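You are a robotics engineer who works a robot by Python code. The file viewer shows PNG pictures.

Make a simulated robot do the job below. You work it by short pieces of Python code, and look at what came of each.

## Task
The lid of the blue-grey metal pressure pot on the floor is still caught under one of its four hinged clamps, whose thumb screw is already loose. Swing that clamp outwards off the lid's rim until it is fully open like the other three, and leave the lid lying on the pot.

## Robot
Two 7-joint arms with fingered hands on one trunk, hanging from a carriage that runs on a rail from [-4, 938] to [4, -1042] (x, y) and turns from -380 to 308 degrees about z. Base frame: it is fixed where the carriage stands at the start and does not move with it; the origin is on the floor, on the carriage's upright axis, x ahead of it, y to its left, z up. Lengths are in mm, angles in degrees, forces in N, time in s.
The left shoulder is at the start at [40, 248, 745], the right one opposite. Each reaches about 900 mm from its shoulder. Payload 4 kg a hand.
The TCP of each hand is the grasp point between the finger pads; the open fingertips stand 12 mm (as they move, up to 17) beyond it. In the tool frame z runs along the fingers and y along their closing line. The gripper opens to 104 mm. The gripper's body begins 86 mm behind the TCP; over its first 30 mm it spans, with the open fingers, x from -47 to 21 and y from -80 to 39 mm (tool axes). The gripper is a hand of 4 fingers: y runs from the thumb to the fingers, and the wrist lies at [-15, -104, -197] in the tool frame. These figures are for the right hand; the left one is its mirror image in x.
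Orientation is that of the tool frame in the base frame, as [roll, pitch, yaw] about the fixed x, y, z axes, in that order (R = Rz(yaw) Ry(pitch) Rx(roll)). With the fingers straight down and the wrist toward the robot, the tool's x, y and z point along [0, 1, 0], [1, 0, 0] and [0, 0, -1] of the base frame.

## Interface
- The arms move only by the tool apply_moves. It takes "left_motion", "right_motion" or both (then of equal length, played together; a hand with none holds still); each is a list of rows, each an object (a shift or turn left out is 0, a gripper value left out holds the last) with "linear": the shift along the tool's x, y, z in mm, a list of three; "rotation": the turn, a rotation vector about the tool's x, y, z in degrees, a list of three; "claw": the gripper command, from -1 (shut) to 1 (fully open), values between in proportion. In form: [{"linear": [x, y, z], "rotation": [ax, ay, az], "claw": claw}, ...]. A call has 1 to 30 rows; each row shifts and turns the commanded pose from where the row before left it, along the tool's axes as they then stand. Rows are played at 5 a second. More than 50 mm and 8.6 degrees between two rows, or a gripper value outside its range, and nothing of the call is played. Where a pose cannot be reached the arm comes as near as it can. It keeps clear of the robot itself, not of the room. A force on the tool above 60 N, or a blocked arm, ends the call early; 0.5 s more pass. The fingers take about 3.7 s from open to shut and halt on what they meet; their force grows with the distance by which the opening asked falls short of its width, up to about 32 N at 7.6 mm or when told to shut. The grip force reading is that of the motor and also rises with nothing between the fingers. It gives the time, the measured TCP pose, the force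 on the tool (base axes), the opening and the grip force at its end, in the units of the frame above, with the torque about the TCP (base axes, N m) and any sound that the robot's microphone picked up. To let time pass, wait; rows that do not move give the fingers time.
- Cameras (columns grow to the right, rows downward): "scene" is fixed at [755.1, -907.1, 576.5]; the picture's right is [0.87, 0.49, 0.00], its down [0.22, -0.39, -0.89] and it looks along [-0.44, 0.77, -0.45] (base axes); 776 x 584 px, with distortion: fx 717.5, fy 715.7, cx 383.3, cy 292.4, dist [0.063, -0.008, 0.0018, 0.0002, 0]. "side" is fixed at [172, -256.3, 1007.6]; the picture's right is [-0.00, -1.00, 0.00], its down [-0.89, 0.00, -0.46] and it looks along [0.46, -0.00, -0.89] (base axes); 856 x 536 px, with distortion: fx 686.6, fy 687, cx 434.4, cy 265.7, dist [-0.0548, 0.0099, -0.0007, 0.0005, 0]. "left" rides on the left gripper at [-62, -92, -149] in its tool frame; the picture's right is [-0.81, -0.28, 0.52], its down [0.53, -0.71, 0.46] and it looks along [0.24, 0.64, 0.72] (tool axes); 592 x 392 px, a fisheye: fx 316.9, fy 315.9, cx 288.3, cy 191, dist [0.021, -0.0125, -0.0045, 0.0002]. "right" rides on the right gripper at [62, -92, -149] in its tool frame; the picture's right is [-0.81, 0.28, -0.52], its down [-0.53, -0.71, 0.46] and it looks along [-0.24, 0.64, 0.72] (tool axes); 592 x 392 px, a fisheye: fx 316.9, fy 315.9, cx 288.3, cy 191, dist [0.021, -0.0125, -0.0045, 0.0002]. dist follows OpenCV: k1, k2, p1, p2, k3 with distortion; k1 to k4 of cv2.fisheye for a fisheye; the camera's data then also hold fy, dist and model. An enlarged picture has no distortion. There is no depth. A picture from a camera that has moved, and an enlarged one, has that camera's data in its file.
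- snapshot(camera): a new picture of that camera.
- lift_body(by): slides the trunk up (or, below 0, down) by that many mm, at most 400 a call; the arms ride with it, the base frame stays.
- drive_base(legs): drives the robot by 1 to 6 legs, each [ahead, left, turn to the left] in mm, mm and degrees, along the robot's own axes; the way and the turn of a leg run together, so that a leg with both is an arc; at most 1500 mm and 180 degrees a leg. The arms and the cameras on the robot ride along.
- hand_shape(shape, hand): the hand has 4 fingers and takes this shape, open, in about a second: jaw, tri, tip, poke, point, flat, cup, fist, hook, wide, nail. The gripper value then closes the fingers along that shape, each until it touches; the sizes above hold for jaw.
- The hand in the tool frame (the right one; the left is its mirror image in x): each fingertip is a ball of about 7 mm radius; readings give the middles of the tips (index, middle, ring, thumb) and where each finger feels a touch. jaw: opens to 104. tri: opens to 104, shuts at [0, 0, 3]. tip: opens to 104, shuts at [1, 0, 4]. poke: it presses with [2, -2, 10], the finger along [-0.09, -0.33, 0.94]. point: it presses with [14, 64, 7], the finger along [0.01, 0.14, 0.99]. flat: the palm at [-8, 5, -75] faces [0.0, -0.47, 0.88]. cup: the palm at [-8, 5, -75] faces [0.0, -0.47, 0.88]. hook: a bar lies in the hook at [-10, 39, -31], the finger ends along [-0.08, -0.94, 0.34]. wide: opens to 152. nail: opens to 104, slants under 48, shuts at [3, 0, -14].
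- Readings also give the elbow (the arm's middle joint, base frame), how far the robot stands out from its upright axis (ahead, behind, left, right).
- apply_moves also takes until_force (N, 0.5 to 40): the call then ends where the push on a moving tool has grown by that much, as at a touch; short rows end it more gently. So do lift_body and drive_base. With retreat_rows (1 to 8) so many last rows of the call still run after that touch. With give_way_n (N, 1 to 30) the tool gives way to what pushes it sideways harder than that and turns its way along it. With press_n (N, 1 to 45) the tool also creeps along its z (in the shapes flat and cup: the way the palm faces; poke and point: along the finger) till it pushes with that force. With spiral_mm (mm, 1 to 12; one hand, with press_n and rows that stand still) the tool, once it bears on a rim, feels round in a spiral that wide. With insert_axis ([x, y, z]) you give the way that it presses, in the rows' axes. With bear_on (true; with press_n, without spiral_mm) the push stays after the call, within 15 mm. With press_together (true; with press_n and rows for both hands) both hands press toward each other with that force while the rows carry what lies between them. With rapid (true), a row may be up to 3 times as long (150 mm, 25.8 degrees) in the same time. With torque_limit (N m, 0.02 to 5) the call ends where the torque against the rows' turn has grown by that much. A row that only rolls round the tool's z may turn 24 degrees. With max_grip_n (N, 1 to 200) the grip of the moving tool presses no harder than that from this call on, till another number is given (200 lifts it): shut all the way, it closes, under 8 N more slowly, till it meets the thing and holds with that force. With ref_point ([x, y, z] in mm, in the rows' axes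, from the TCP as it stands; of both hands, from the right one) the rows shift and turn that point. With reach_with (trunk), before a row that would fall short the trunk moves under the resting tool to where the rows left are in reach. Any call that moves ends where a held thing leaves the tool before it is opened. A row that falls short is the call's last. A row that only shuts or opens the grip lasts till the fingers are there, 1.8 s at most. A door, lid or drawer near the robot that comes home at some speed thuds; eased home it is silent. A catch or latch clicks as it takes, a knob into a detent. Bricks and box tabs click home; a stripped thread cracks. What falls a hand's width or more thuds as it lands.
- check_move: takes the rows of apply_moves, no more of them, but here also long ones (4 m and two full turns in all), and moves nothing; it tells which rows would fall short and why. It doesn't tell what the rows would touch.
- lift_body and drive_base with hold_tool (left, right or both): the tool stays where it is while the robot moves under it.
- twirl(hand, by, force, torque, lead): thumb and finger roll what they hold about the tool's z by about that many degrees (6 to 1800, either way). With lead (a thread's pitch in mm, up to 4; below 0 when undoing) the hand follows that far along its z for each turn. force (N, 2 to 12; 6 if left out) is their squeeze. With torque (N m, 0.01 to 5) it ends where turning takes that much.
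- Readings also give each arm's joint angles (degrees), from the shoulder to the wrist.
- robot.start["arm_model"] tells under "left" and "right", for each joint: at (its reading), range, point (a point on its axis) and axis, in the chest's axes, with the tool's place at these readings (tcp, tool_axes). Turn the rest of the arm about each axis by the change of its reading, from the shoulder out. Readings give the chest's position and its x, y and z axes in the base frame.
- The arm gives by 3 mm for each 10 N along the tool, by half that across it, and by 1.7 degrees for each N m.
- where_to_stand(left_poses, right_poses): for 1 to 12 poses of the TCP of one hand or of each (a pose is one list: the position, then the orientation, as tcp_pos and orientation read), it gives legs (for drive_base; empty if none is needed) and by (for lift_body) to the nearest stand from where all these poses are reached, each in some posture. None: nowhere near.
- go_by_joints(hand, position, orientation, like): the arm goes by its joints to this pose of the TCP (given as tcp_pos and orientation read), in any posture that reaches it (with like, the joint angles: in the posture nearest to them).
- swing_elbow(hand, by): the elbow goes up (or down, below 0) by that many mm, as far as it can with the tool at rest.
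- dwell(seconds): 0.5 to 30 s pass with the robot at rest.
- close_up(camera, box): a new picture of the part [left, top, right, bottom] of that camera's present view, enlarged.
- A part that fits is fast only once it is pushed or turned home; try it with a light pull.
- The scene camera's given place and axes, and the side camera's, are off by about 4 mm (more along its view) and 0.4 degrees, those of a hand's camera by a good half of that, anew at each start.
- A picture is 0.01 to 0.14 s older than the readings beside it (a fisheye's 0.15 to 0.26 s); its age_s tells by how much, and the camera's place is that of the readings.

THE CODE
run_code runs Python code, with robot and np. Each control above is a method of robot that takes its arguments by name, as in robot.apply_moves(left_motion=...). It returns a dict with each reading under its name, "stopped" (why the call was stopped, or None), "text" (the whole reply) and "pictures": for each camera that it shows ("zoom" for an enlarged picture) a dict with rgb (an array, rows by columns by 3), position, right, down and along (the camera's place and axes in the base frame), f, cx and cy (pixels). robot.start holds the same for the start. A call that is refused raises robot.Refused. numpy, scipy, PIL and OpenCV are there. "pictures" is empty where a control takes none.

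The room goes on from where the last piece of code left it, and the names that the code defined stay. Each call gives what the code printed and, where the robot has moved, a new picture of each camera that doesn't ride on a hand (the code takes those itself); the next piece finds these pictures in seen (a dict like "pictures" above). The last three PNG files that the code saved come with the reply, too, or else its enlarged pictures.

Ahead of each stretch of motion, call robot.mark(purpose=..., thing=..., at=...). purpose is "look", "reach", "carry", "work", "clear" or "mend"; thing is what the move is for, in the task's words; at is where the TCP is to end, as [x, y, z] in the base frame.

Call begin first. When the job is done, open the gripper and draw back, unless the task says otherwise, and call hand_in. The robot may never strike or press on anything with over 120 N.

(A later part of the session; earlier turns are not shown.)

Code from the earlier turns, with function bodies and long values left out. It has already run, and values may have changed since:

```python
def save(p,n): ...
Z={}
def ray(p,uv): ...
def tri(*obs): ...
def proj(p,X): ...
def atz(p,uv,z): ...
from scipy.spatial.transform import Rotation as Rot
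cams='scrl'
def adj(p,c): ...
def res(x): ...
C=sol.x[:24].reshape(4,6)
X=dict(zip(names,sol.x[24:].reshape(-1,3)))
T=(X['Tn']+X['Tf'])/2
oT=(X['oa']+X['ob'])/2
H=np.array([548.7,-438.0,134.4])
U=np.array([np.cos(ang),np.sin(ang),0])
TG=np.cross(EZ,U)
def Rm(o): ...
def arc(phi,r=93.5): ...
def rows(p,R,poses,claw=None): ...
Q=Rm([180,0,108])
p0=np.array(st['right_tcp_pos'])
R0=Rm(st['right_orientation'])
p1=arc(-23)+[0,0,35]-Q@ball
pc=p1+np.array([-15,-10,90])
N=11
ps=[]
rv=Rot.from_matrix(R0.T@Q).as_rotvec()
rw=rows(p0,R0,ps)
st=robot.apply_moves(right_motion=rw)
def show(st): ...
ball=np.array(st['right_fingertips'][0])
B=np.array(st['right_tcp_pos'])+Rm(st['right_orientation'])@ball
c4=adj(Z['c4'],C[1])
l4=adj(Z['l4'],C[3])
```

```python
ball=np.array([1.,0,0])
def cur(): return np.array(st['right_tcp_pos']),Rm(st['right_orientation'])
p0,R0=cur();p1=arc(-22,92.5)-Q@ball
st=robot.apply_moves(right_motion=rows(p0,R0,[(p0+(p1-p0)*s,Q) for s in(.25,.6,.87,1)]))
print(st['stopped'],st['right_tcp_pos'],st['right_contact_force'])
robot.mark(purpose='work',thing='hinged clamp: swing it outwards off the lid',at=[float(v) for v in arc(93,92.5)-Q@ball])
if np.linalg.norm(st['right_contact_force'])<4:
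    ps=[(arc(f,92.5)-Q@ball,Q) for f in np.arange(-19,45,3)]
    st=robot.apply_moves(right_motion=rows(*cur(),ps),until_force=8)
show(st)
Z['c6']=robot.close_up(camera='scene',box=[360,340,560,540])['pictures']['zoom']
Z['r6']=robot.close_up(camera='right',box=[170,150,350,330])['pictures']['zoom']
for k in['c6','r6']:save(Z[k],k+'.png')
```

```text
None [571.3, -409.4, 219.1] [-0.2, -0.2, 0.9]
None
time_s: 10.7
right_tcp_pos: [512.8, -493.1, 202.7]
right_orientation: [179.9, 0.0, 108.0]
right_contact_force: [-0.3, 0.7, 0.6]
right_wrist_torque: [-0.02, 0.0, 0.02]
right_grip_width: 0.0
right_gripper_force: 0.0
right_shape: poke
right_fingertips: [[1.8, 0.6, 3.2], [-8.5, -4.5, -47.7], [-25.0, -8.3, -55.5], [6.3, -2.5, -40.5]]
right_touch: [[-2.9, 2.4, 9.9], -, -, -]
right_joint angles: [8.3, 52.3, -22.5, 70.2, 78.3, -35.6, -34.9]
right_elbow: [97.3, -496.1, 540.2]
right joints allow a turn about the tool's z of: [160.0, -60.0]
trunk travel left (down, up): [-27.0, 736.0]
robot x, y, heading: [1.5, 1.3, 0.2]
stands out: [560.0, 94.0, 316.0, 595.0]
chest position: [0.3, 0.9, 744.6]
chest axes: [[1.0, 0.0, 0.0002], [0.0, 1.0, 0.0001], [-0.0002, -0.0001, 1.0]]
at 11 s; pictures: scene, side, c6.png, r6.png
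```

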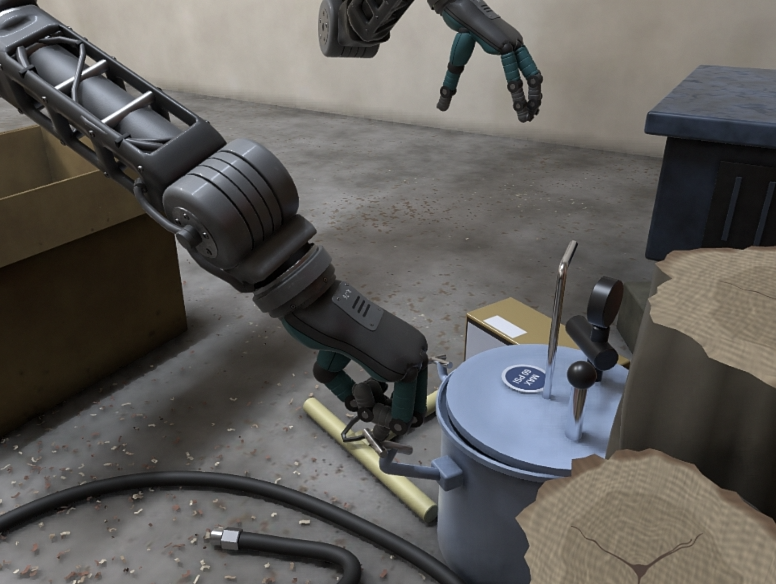

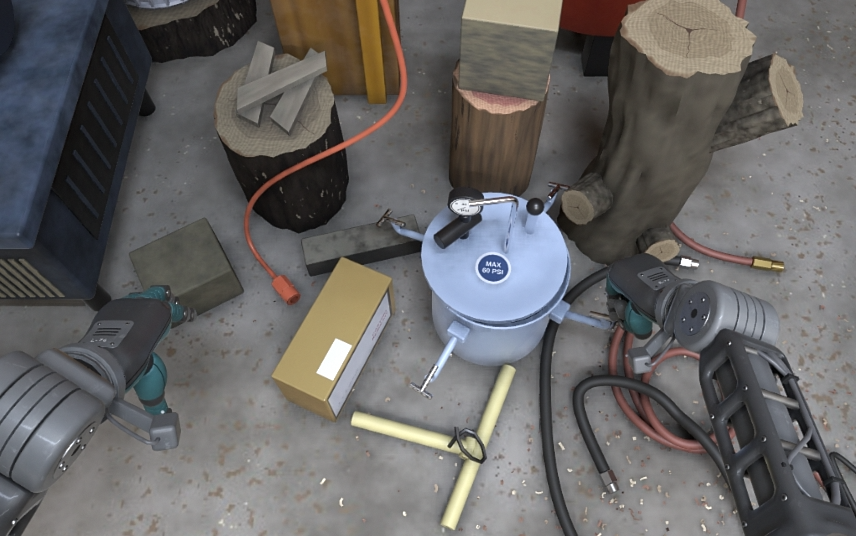

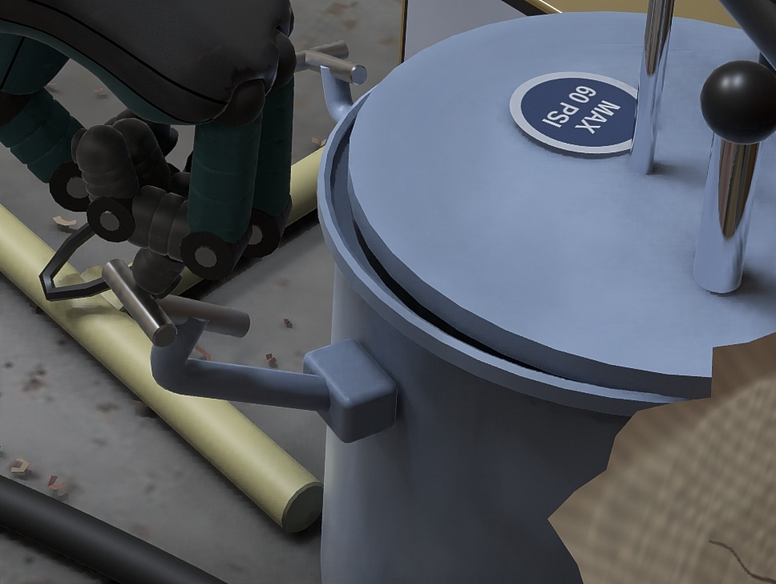

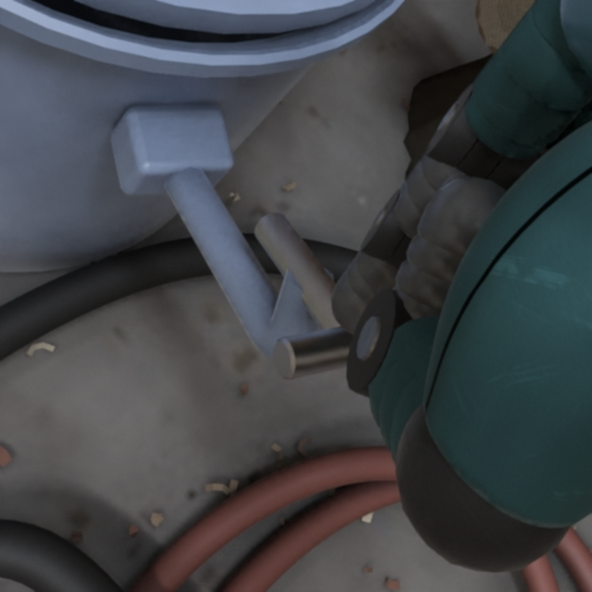

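```python
c6=adj(Z['c6'],C[1]);r6=Z['r6']
def loc(P):
    v=np.array(P)-H;return dict(u=round(v@U,1),t=round(v@TG,1),z=round(v[2],1),r=round(np.hypot(v@U,v[2]),1),phi=round(np.degrees(np.arctan2(v@U,v[2])),1))
a=tri((c6,(112,270)),(r6,(284,358)));print(a,loc(a[0]))
a=tri((c6,(243,323)),(r6,(270,228)));print(a,loc(a[0]))
a=tri((adj(Z['c5'],C[1]),(259,379)),(Z['r5'],(177,283)));print('before',a,loc(a[0]))
def att(p,uv,t):
    o,d=ray(p,uv);return o+d*(t-(o-H)@TG)/(d@TG)
print(loc(att(c6,(166,336),16.6)),loc(att(c6,(112,270),-16.6)),loc(att(c6,(243,323),0)))
p,R=cur();print(loc(p),loc(p+R@st['right_fingertips'][0]),loc(p+R@np.array([-2.9,2.4,9.9])))
a=tri((c6,(156,272)),(r6,(366,300)));print('tip seen',a,loc(a[0]))
Z['c7']=robot.close_up(camera='scene',box=[340,400,440,490])['pictures']['zoom']
Z['s7']=robot.close_up(camera='side',box=[540,270,660,350])['pictures']['zoom']
for k in['c7','s7']:save(Z[k],k+'.png')
```

```text
(array([ 496.9, -487.4,  196. ]), [0.7, 0.7]) {'u': np.float64(69.8), 't': np.float64(-15.9), 'z': np.float64(61.6), 'r': np.float64(93.1), 'phi': np.float64(48.6)}
(array([ 529.3, -468. ,  175.4]), [1.5, 1.5]) {'u': np.float64(35.7), 't': np.float64(0.4), 'z': np.float64(41.0), 'r': np.float64(54.4), 'phi': np.float64(41.1)}
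before (array([ 543.1, -414.1,  226.9]), [0.6, 0.6]) {'u': np.float64(-16.8), 't': np.float64(-17.9), 'z': np.float64(92.5), 'r': np.float64(94.0), 'phi': np.float64(-10.3)}
{'u': np.float64(68.0), 't': np.float64(16.6), 'z': np.float64(61.0), 'r': np.float64(91.3), 'phi': np.float64(48.1)} {'u': np.float64(68.8), 't': np.float64(-16.6), 'z': np.float64(61.1), 'r': np.float64(92.0), 'phi': np.float64(48.4)} {'u': np.float64(34.1), 't': np.float64(-0.0), 'z': np.float64(41.0), 'r': np.float64(53.3), 'phi': np.float64(39.7)}
{'u': np.float64(65.8), 't': np.float64(0.5), 'z': np.float64(68.3), 'r': np.float64(94.8), 'phi': np.float64(43.9)} {'u': np.float64(64.2), 't': np.float64(-0.6), 'z': np.float64(65.1), 'r': np.float64(91.4), 'phi': np.float64(44.6)} {'u': np.float64(65.7), 't': np.float64(4.2), 'z': np.float64(58.4), 'r': np.float64(87.9), 'phi': np.float64(48.4)}
tip seen (array([ 513.7, -490.9,  204.1]), [0.7, 0.7]) {'u': np.float64(63.4), 't': np.float64(0.0), 'z': np.float64(69.7), 'r': np.float64(94.2), 'phi': np.float64(42.3)}
at 11 s; pictures: c7.png, s7.png
```

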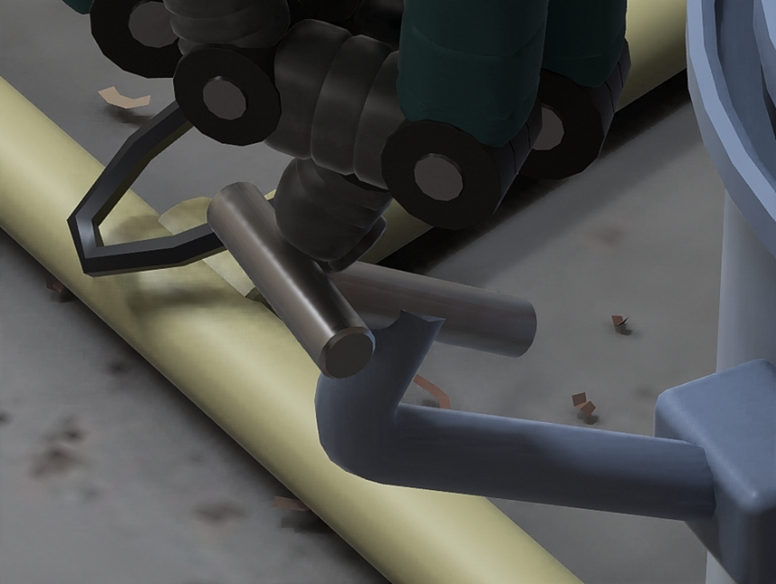

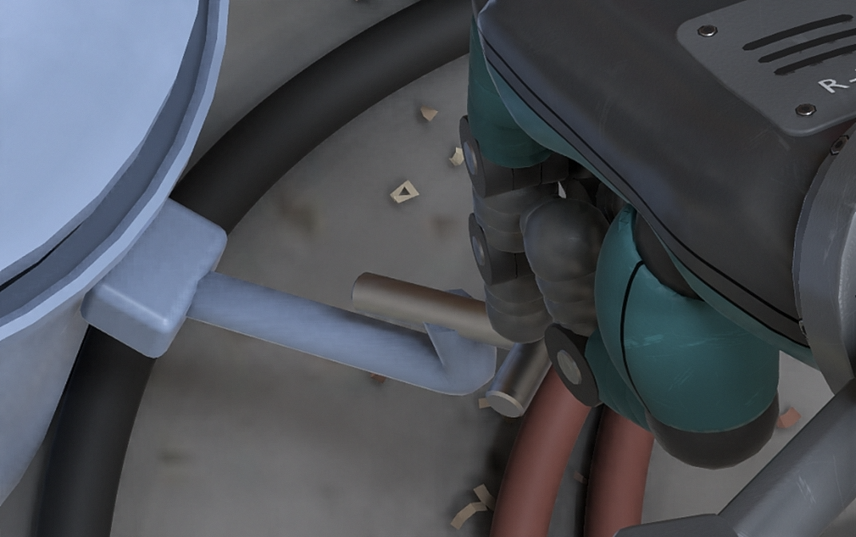

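```python
fs=list(np.arange(47,87,3))+[88,90,91.5,93,94,95,96,97,98,99,100]
ps=[(arc(f,np.interp(f,[44,70],[94.5,91.0]))-Q@ball,Q) for f in fs]
st=robot.apply_moves(right_motion=rows(*cur(),ps),until_force=4)
show(st);print(loc(cur()[0]))
Z['c8']=robot.close_up(camera='scene',box=[300,420,480,580])['pictures']['zoom']
Z['r8']=robot.close_up(camera='right',box=[170,120,350,320])['pictures']['zoom']
Z['s8']=robot.close_up(camera='side',box=[530,280,680,390])['pictures']['zoom']
for k in['c8','r8','s8']:save(Z[k],k+'.png')
```

```text
None
time_s: 16.2
right_tcp_pos: [498.5, -516.8, 121.8]
right_orientation: [-179.5, 0.3, 108.0]
right_contact_force: [-0.6, -2.3, 2.7]
right_wrist_torque: [0.0, 0.04, -0.01]
right_grip_width: 0.0
right_gripper_force: 0.2
right_shape: poke
right_fingertips: [[4.6, -9.3, -1.2], [-8.5, -4.5, -47.7], [-25.0, -8.3, -55.5], [6.3, -2.5, -40.5]]
right_touch: [[7.1, -4.8, 4.8], -, -, -]
right_joint angles: [13.4, 41.2, -20.1, 48.3, 87.4, -34.7, -59.7]
right_elbow: [125.8, -451.0, 506.2]
right joints allow a turn about the tool's z of: [10.0, -20.0]
trunk travel left (down, up): [-27.0, 736.0]
robot x, y, heading: [1.5, 1.3, 0.2]
stands out: [546.0, 94.0, 315.0, 622.0]
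chest position: [-1.0, 0.1, 745.7]
chest axes: [[1.0, 0.0, 0.0], [0.0, 1.0, -0.0006], [0.0, 0.0006, 1.0]]
{'u': np.float64(93.4), 't': np.float64(1.6), 'z': np.float64(-12.6), 'r': np.float64(94.3), 'phi': np.float64(97.7)}
at 16 s; pictures: scene, side, c8.png, r8.png, s8.png
```

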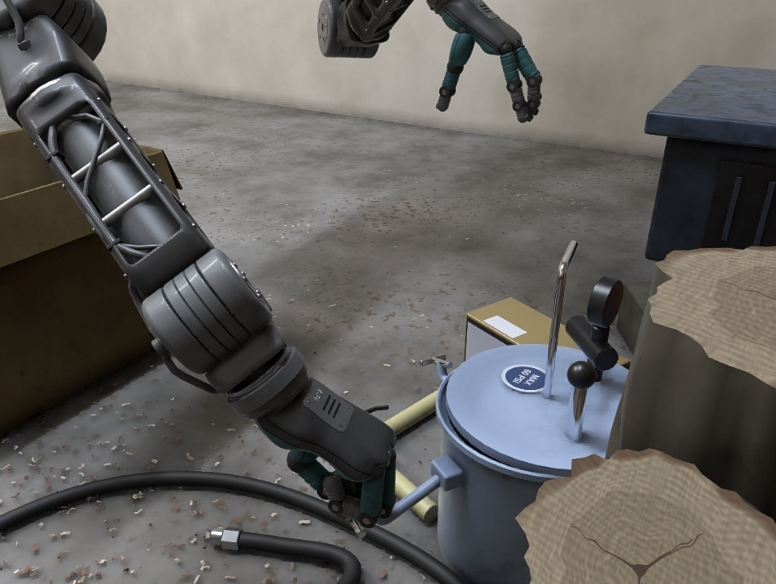

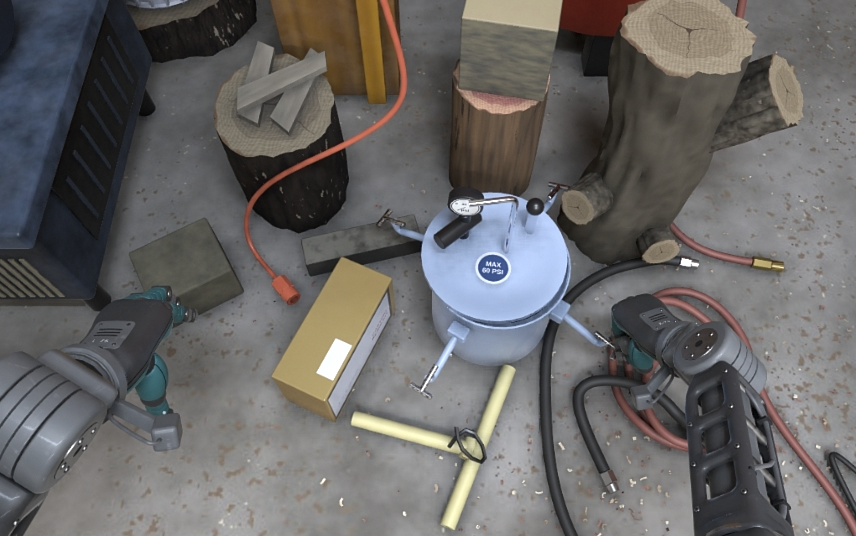

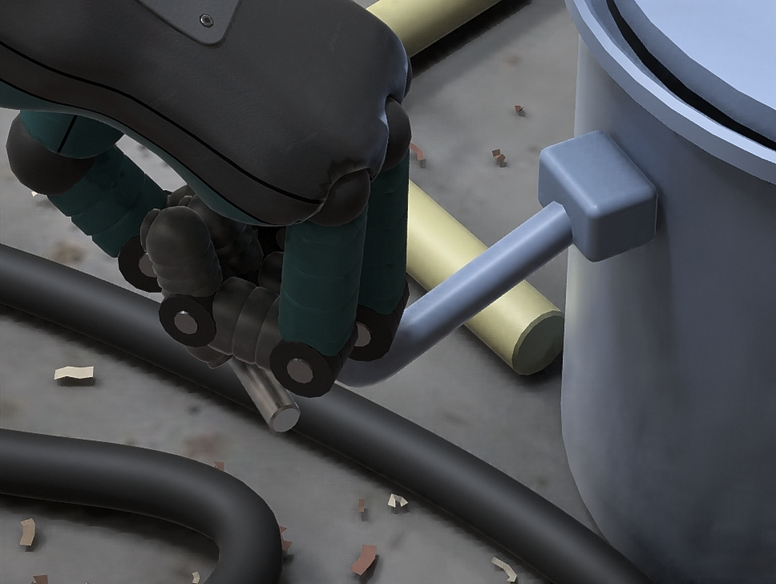

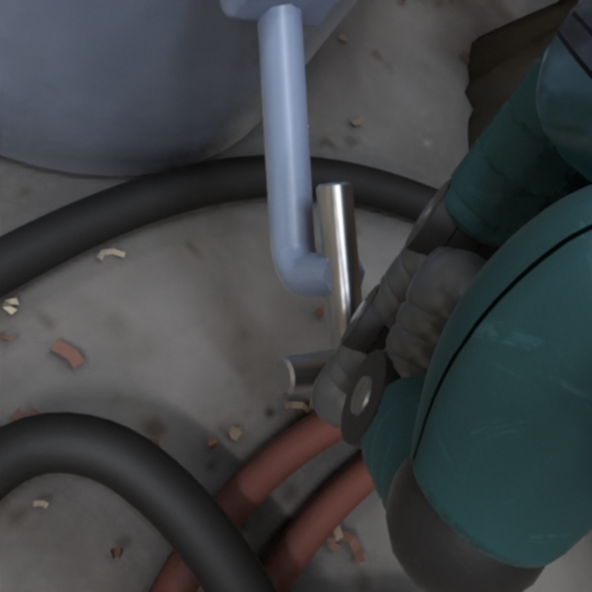

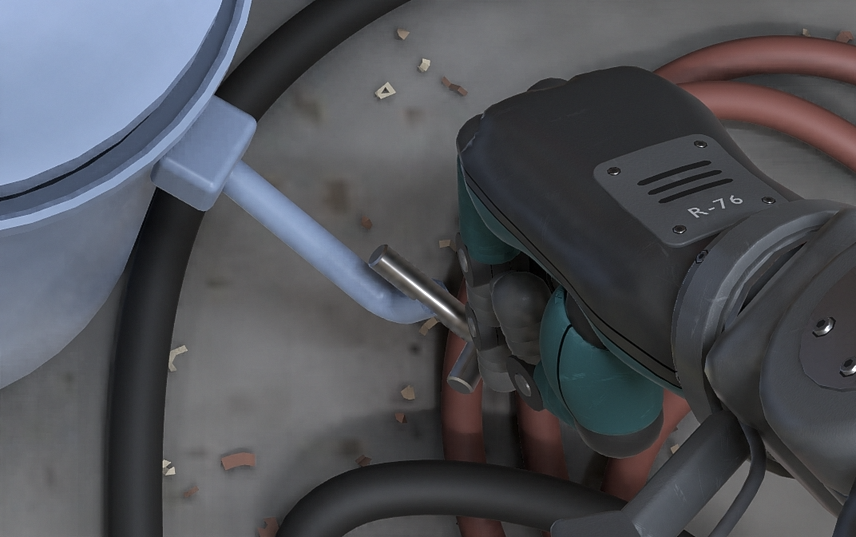

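```python
c8=adj(Z['c8'],C[1]);s8=adj(Z['s8'],C[0]);r8=Z['r8']
P=att(c8,(286,418),16.6);print('far end',P,loc(P))
P=att(s8,(459,384),-16.6);print('near end',P,loc(P))
P=att(s8,(378,256),0);print('tip',P,loc(P))
P=att(c8,(286,418),16.6);
# same end as seen by both fixed cameras, shifted along the bar
s8b=dict(s8);s8b['position']=s8['position']+33.2*TG
a=tri((c8,(286,418)),(s8b,(459,384)));print(a,loc(a[0]))
print('reference open T z',oT[2],'tip z',X['otip'][2])
```

```text
far end [ 513.50730422 -521.24626049  118.16536536] {'u': np.float64(88.8), 't': np.float64(16.6), 'z': np.float64(-16.2), 'r': np.float64(90.3), 'phi': np.float64(100.4)}
near end [ 485.96336083 -502.70882524  119.02588152] {'u': np.float64(88.6), 't': np.float64(-16.6), 'z': np.float64(-15.4), 'r': np.float64(89.9), 'phi': np.float64(99.8)}
tip [ 520.00173644 -481.35834659  130.77773895] {'u': np.float64(52.0), 't': np.float64(0.0), 'z': np.float64(-3.6), 'r': np.float64(52.1), 'phi': np.float64(94.0)}
(array([ 513.7, -521.3,  118.4]), [0.2, 0.2]) {'u': np.float64(88.8), 't': np.float64(16.8), 'z': np.float64(-16.0), 'r': np.float64(90.2), 'phi': np.float64(100.2)}
reference open T z 118.0812252562078 tip z 131.44883981022093
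at 16 s; pictures: none, as the robot has not moved
```

```python
p0,R0=cur();p1=np.array([430,-520,330.]);pc=p0+np.array([-5,-8,110])
robot.mark(purpose='clear',thing='opened clamp',at=[float(v) for v in p1])
N=10;ps=[]
for i in range(1,N+1):
    s=i/N;s=s*s*(3-2*s);ps.append(((1-s)**2*p0+2*s*(1-s)*pc+s*s*p1,Q))
st=robot.apply_moves(right_motion=rows(p0,R0,ps));print(st['stopped'])
if not st['stopped']:
    st=robot.hand_shape(shape='jaw',hand='right')
show(st)
Z['c9']=robot.close_up(camera='scene',box=[300,420,480,580])['pictures']['zoom']
Z['s9']=robot.close_up(camera='side',box=[360,160,600,410])['pictures']['zoom']
for k in['c9','s9']:save(Z[k],k+'.png')
```

```text
None
None
time_s: 19.8
right_tcp_pos: [429.1, -519.9, 327.7]
right_orientation: [180.0, -0.1, 107.9]
right_contact_force: [-0.1, -0.8, -0.6]
right_wrist_torque: [-0.01, -0.01, 0.01]
right_grip_width: 96.9
right_gripper_force: 0.0
right_shape: jaw
right_fingertips: [[6.1, 53.2, 3.3], [-10.9, 55.7, 4.8], [-28.2, 51.8, 2.3], [1.0, -56.5, 3.0]]
right_joint angles: [-48.8, 79.8, 20.2, 99.0, 93.6, -27.3, -23.7]
right_elbow: [22.6, -566.3, 690.6]
trunk travel left (down, up): [-27.0, 736.0]
robot x, y, heading: [1.5, 1.3, 0.2]
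stands out: [506.0, 94.0, 316.0, 643.0]
chest position: [-0.1, 0.3, 744.5]
chest axes: [[1.0, 0.0, 0.0], [0.0, 1.0, 0.0], [0.0, 0.0, 1.0]]
at 20 s; pictures: scene, side, c9.png, s9.png
```

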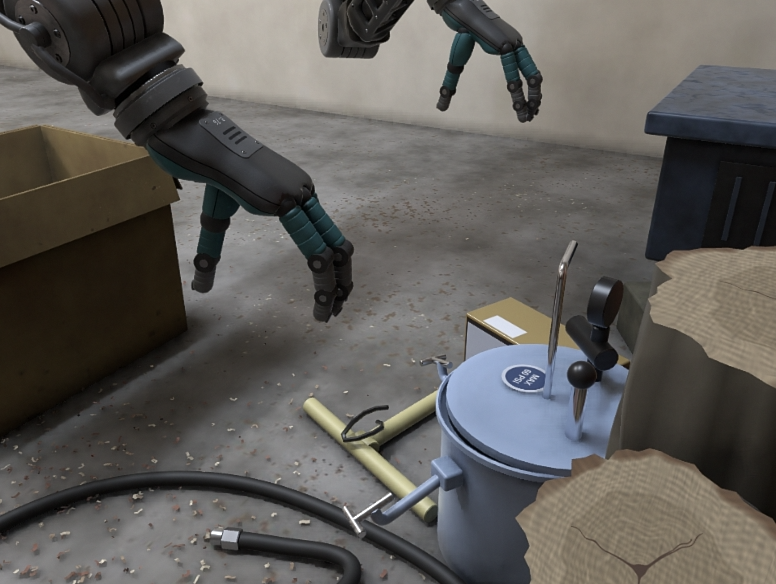

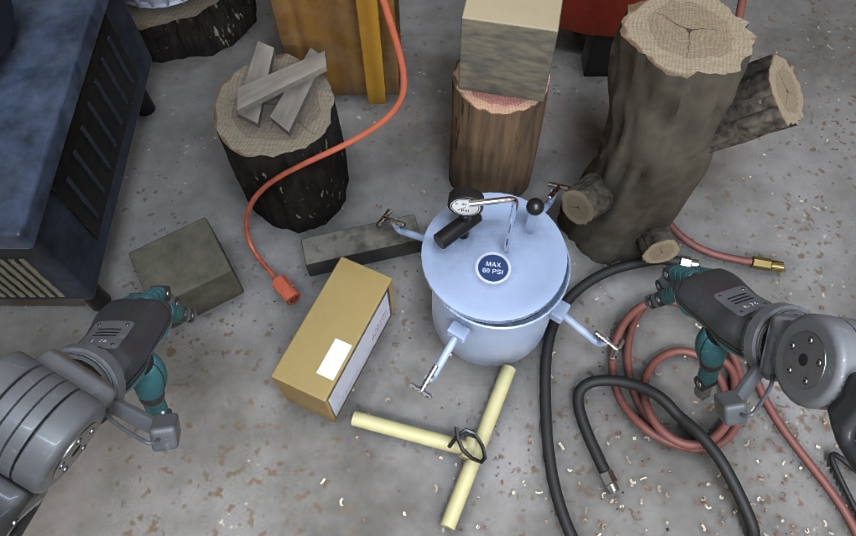

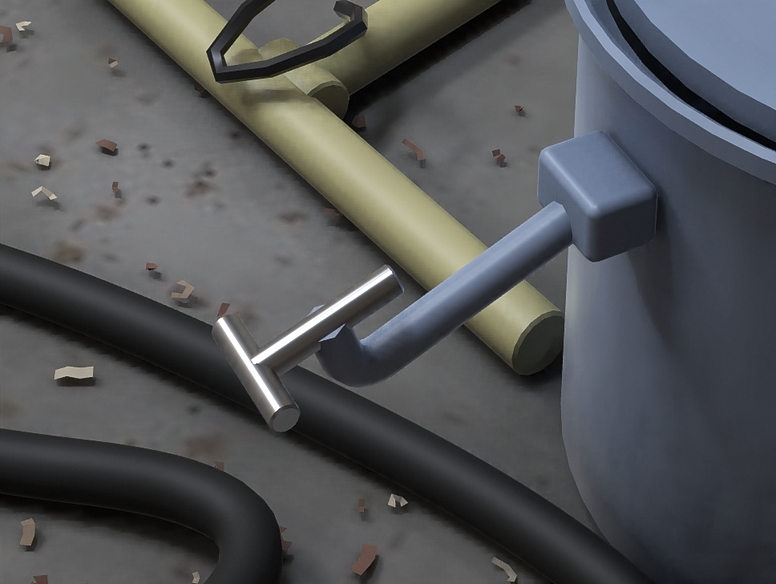

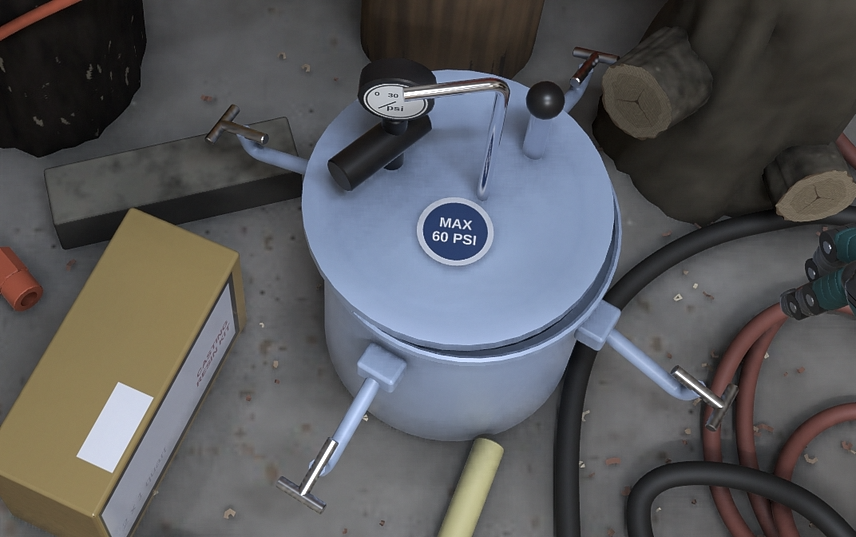

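Request:
hand_in()

```text
Handed in.
```

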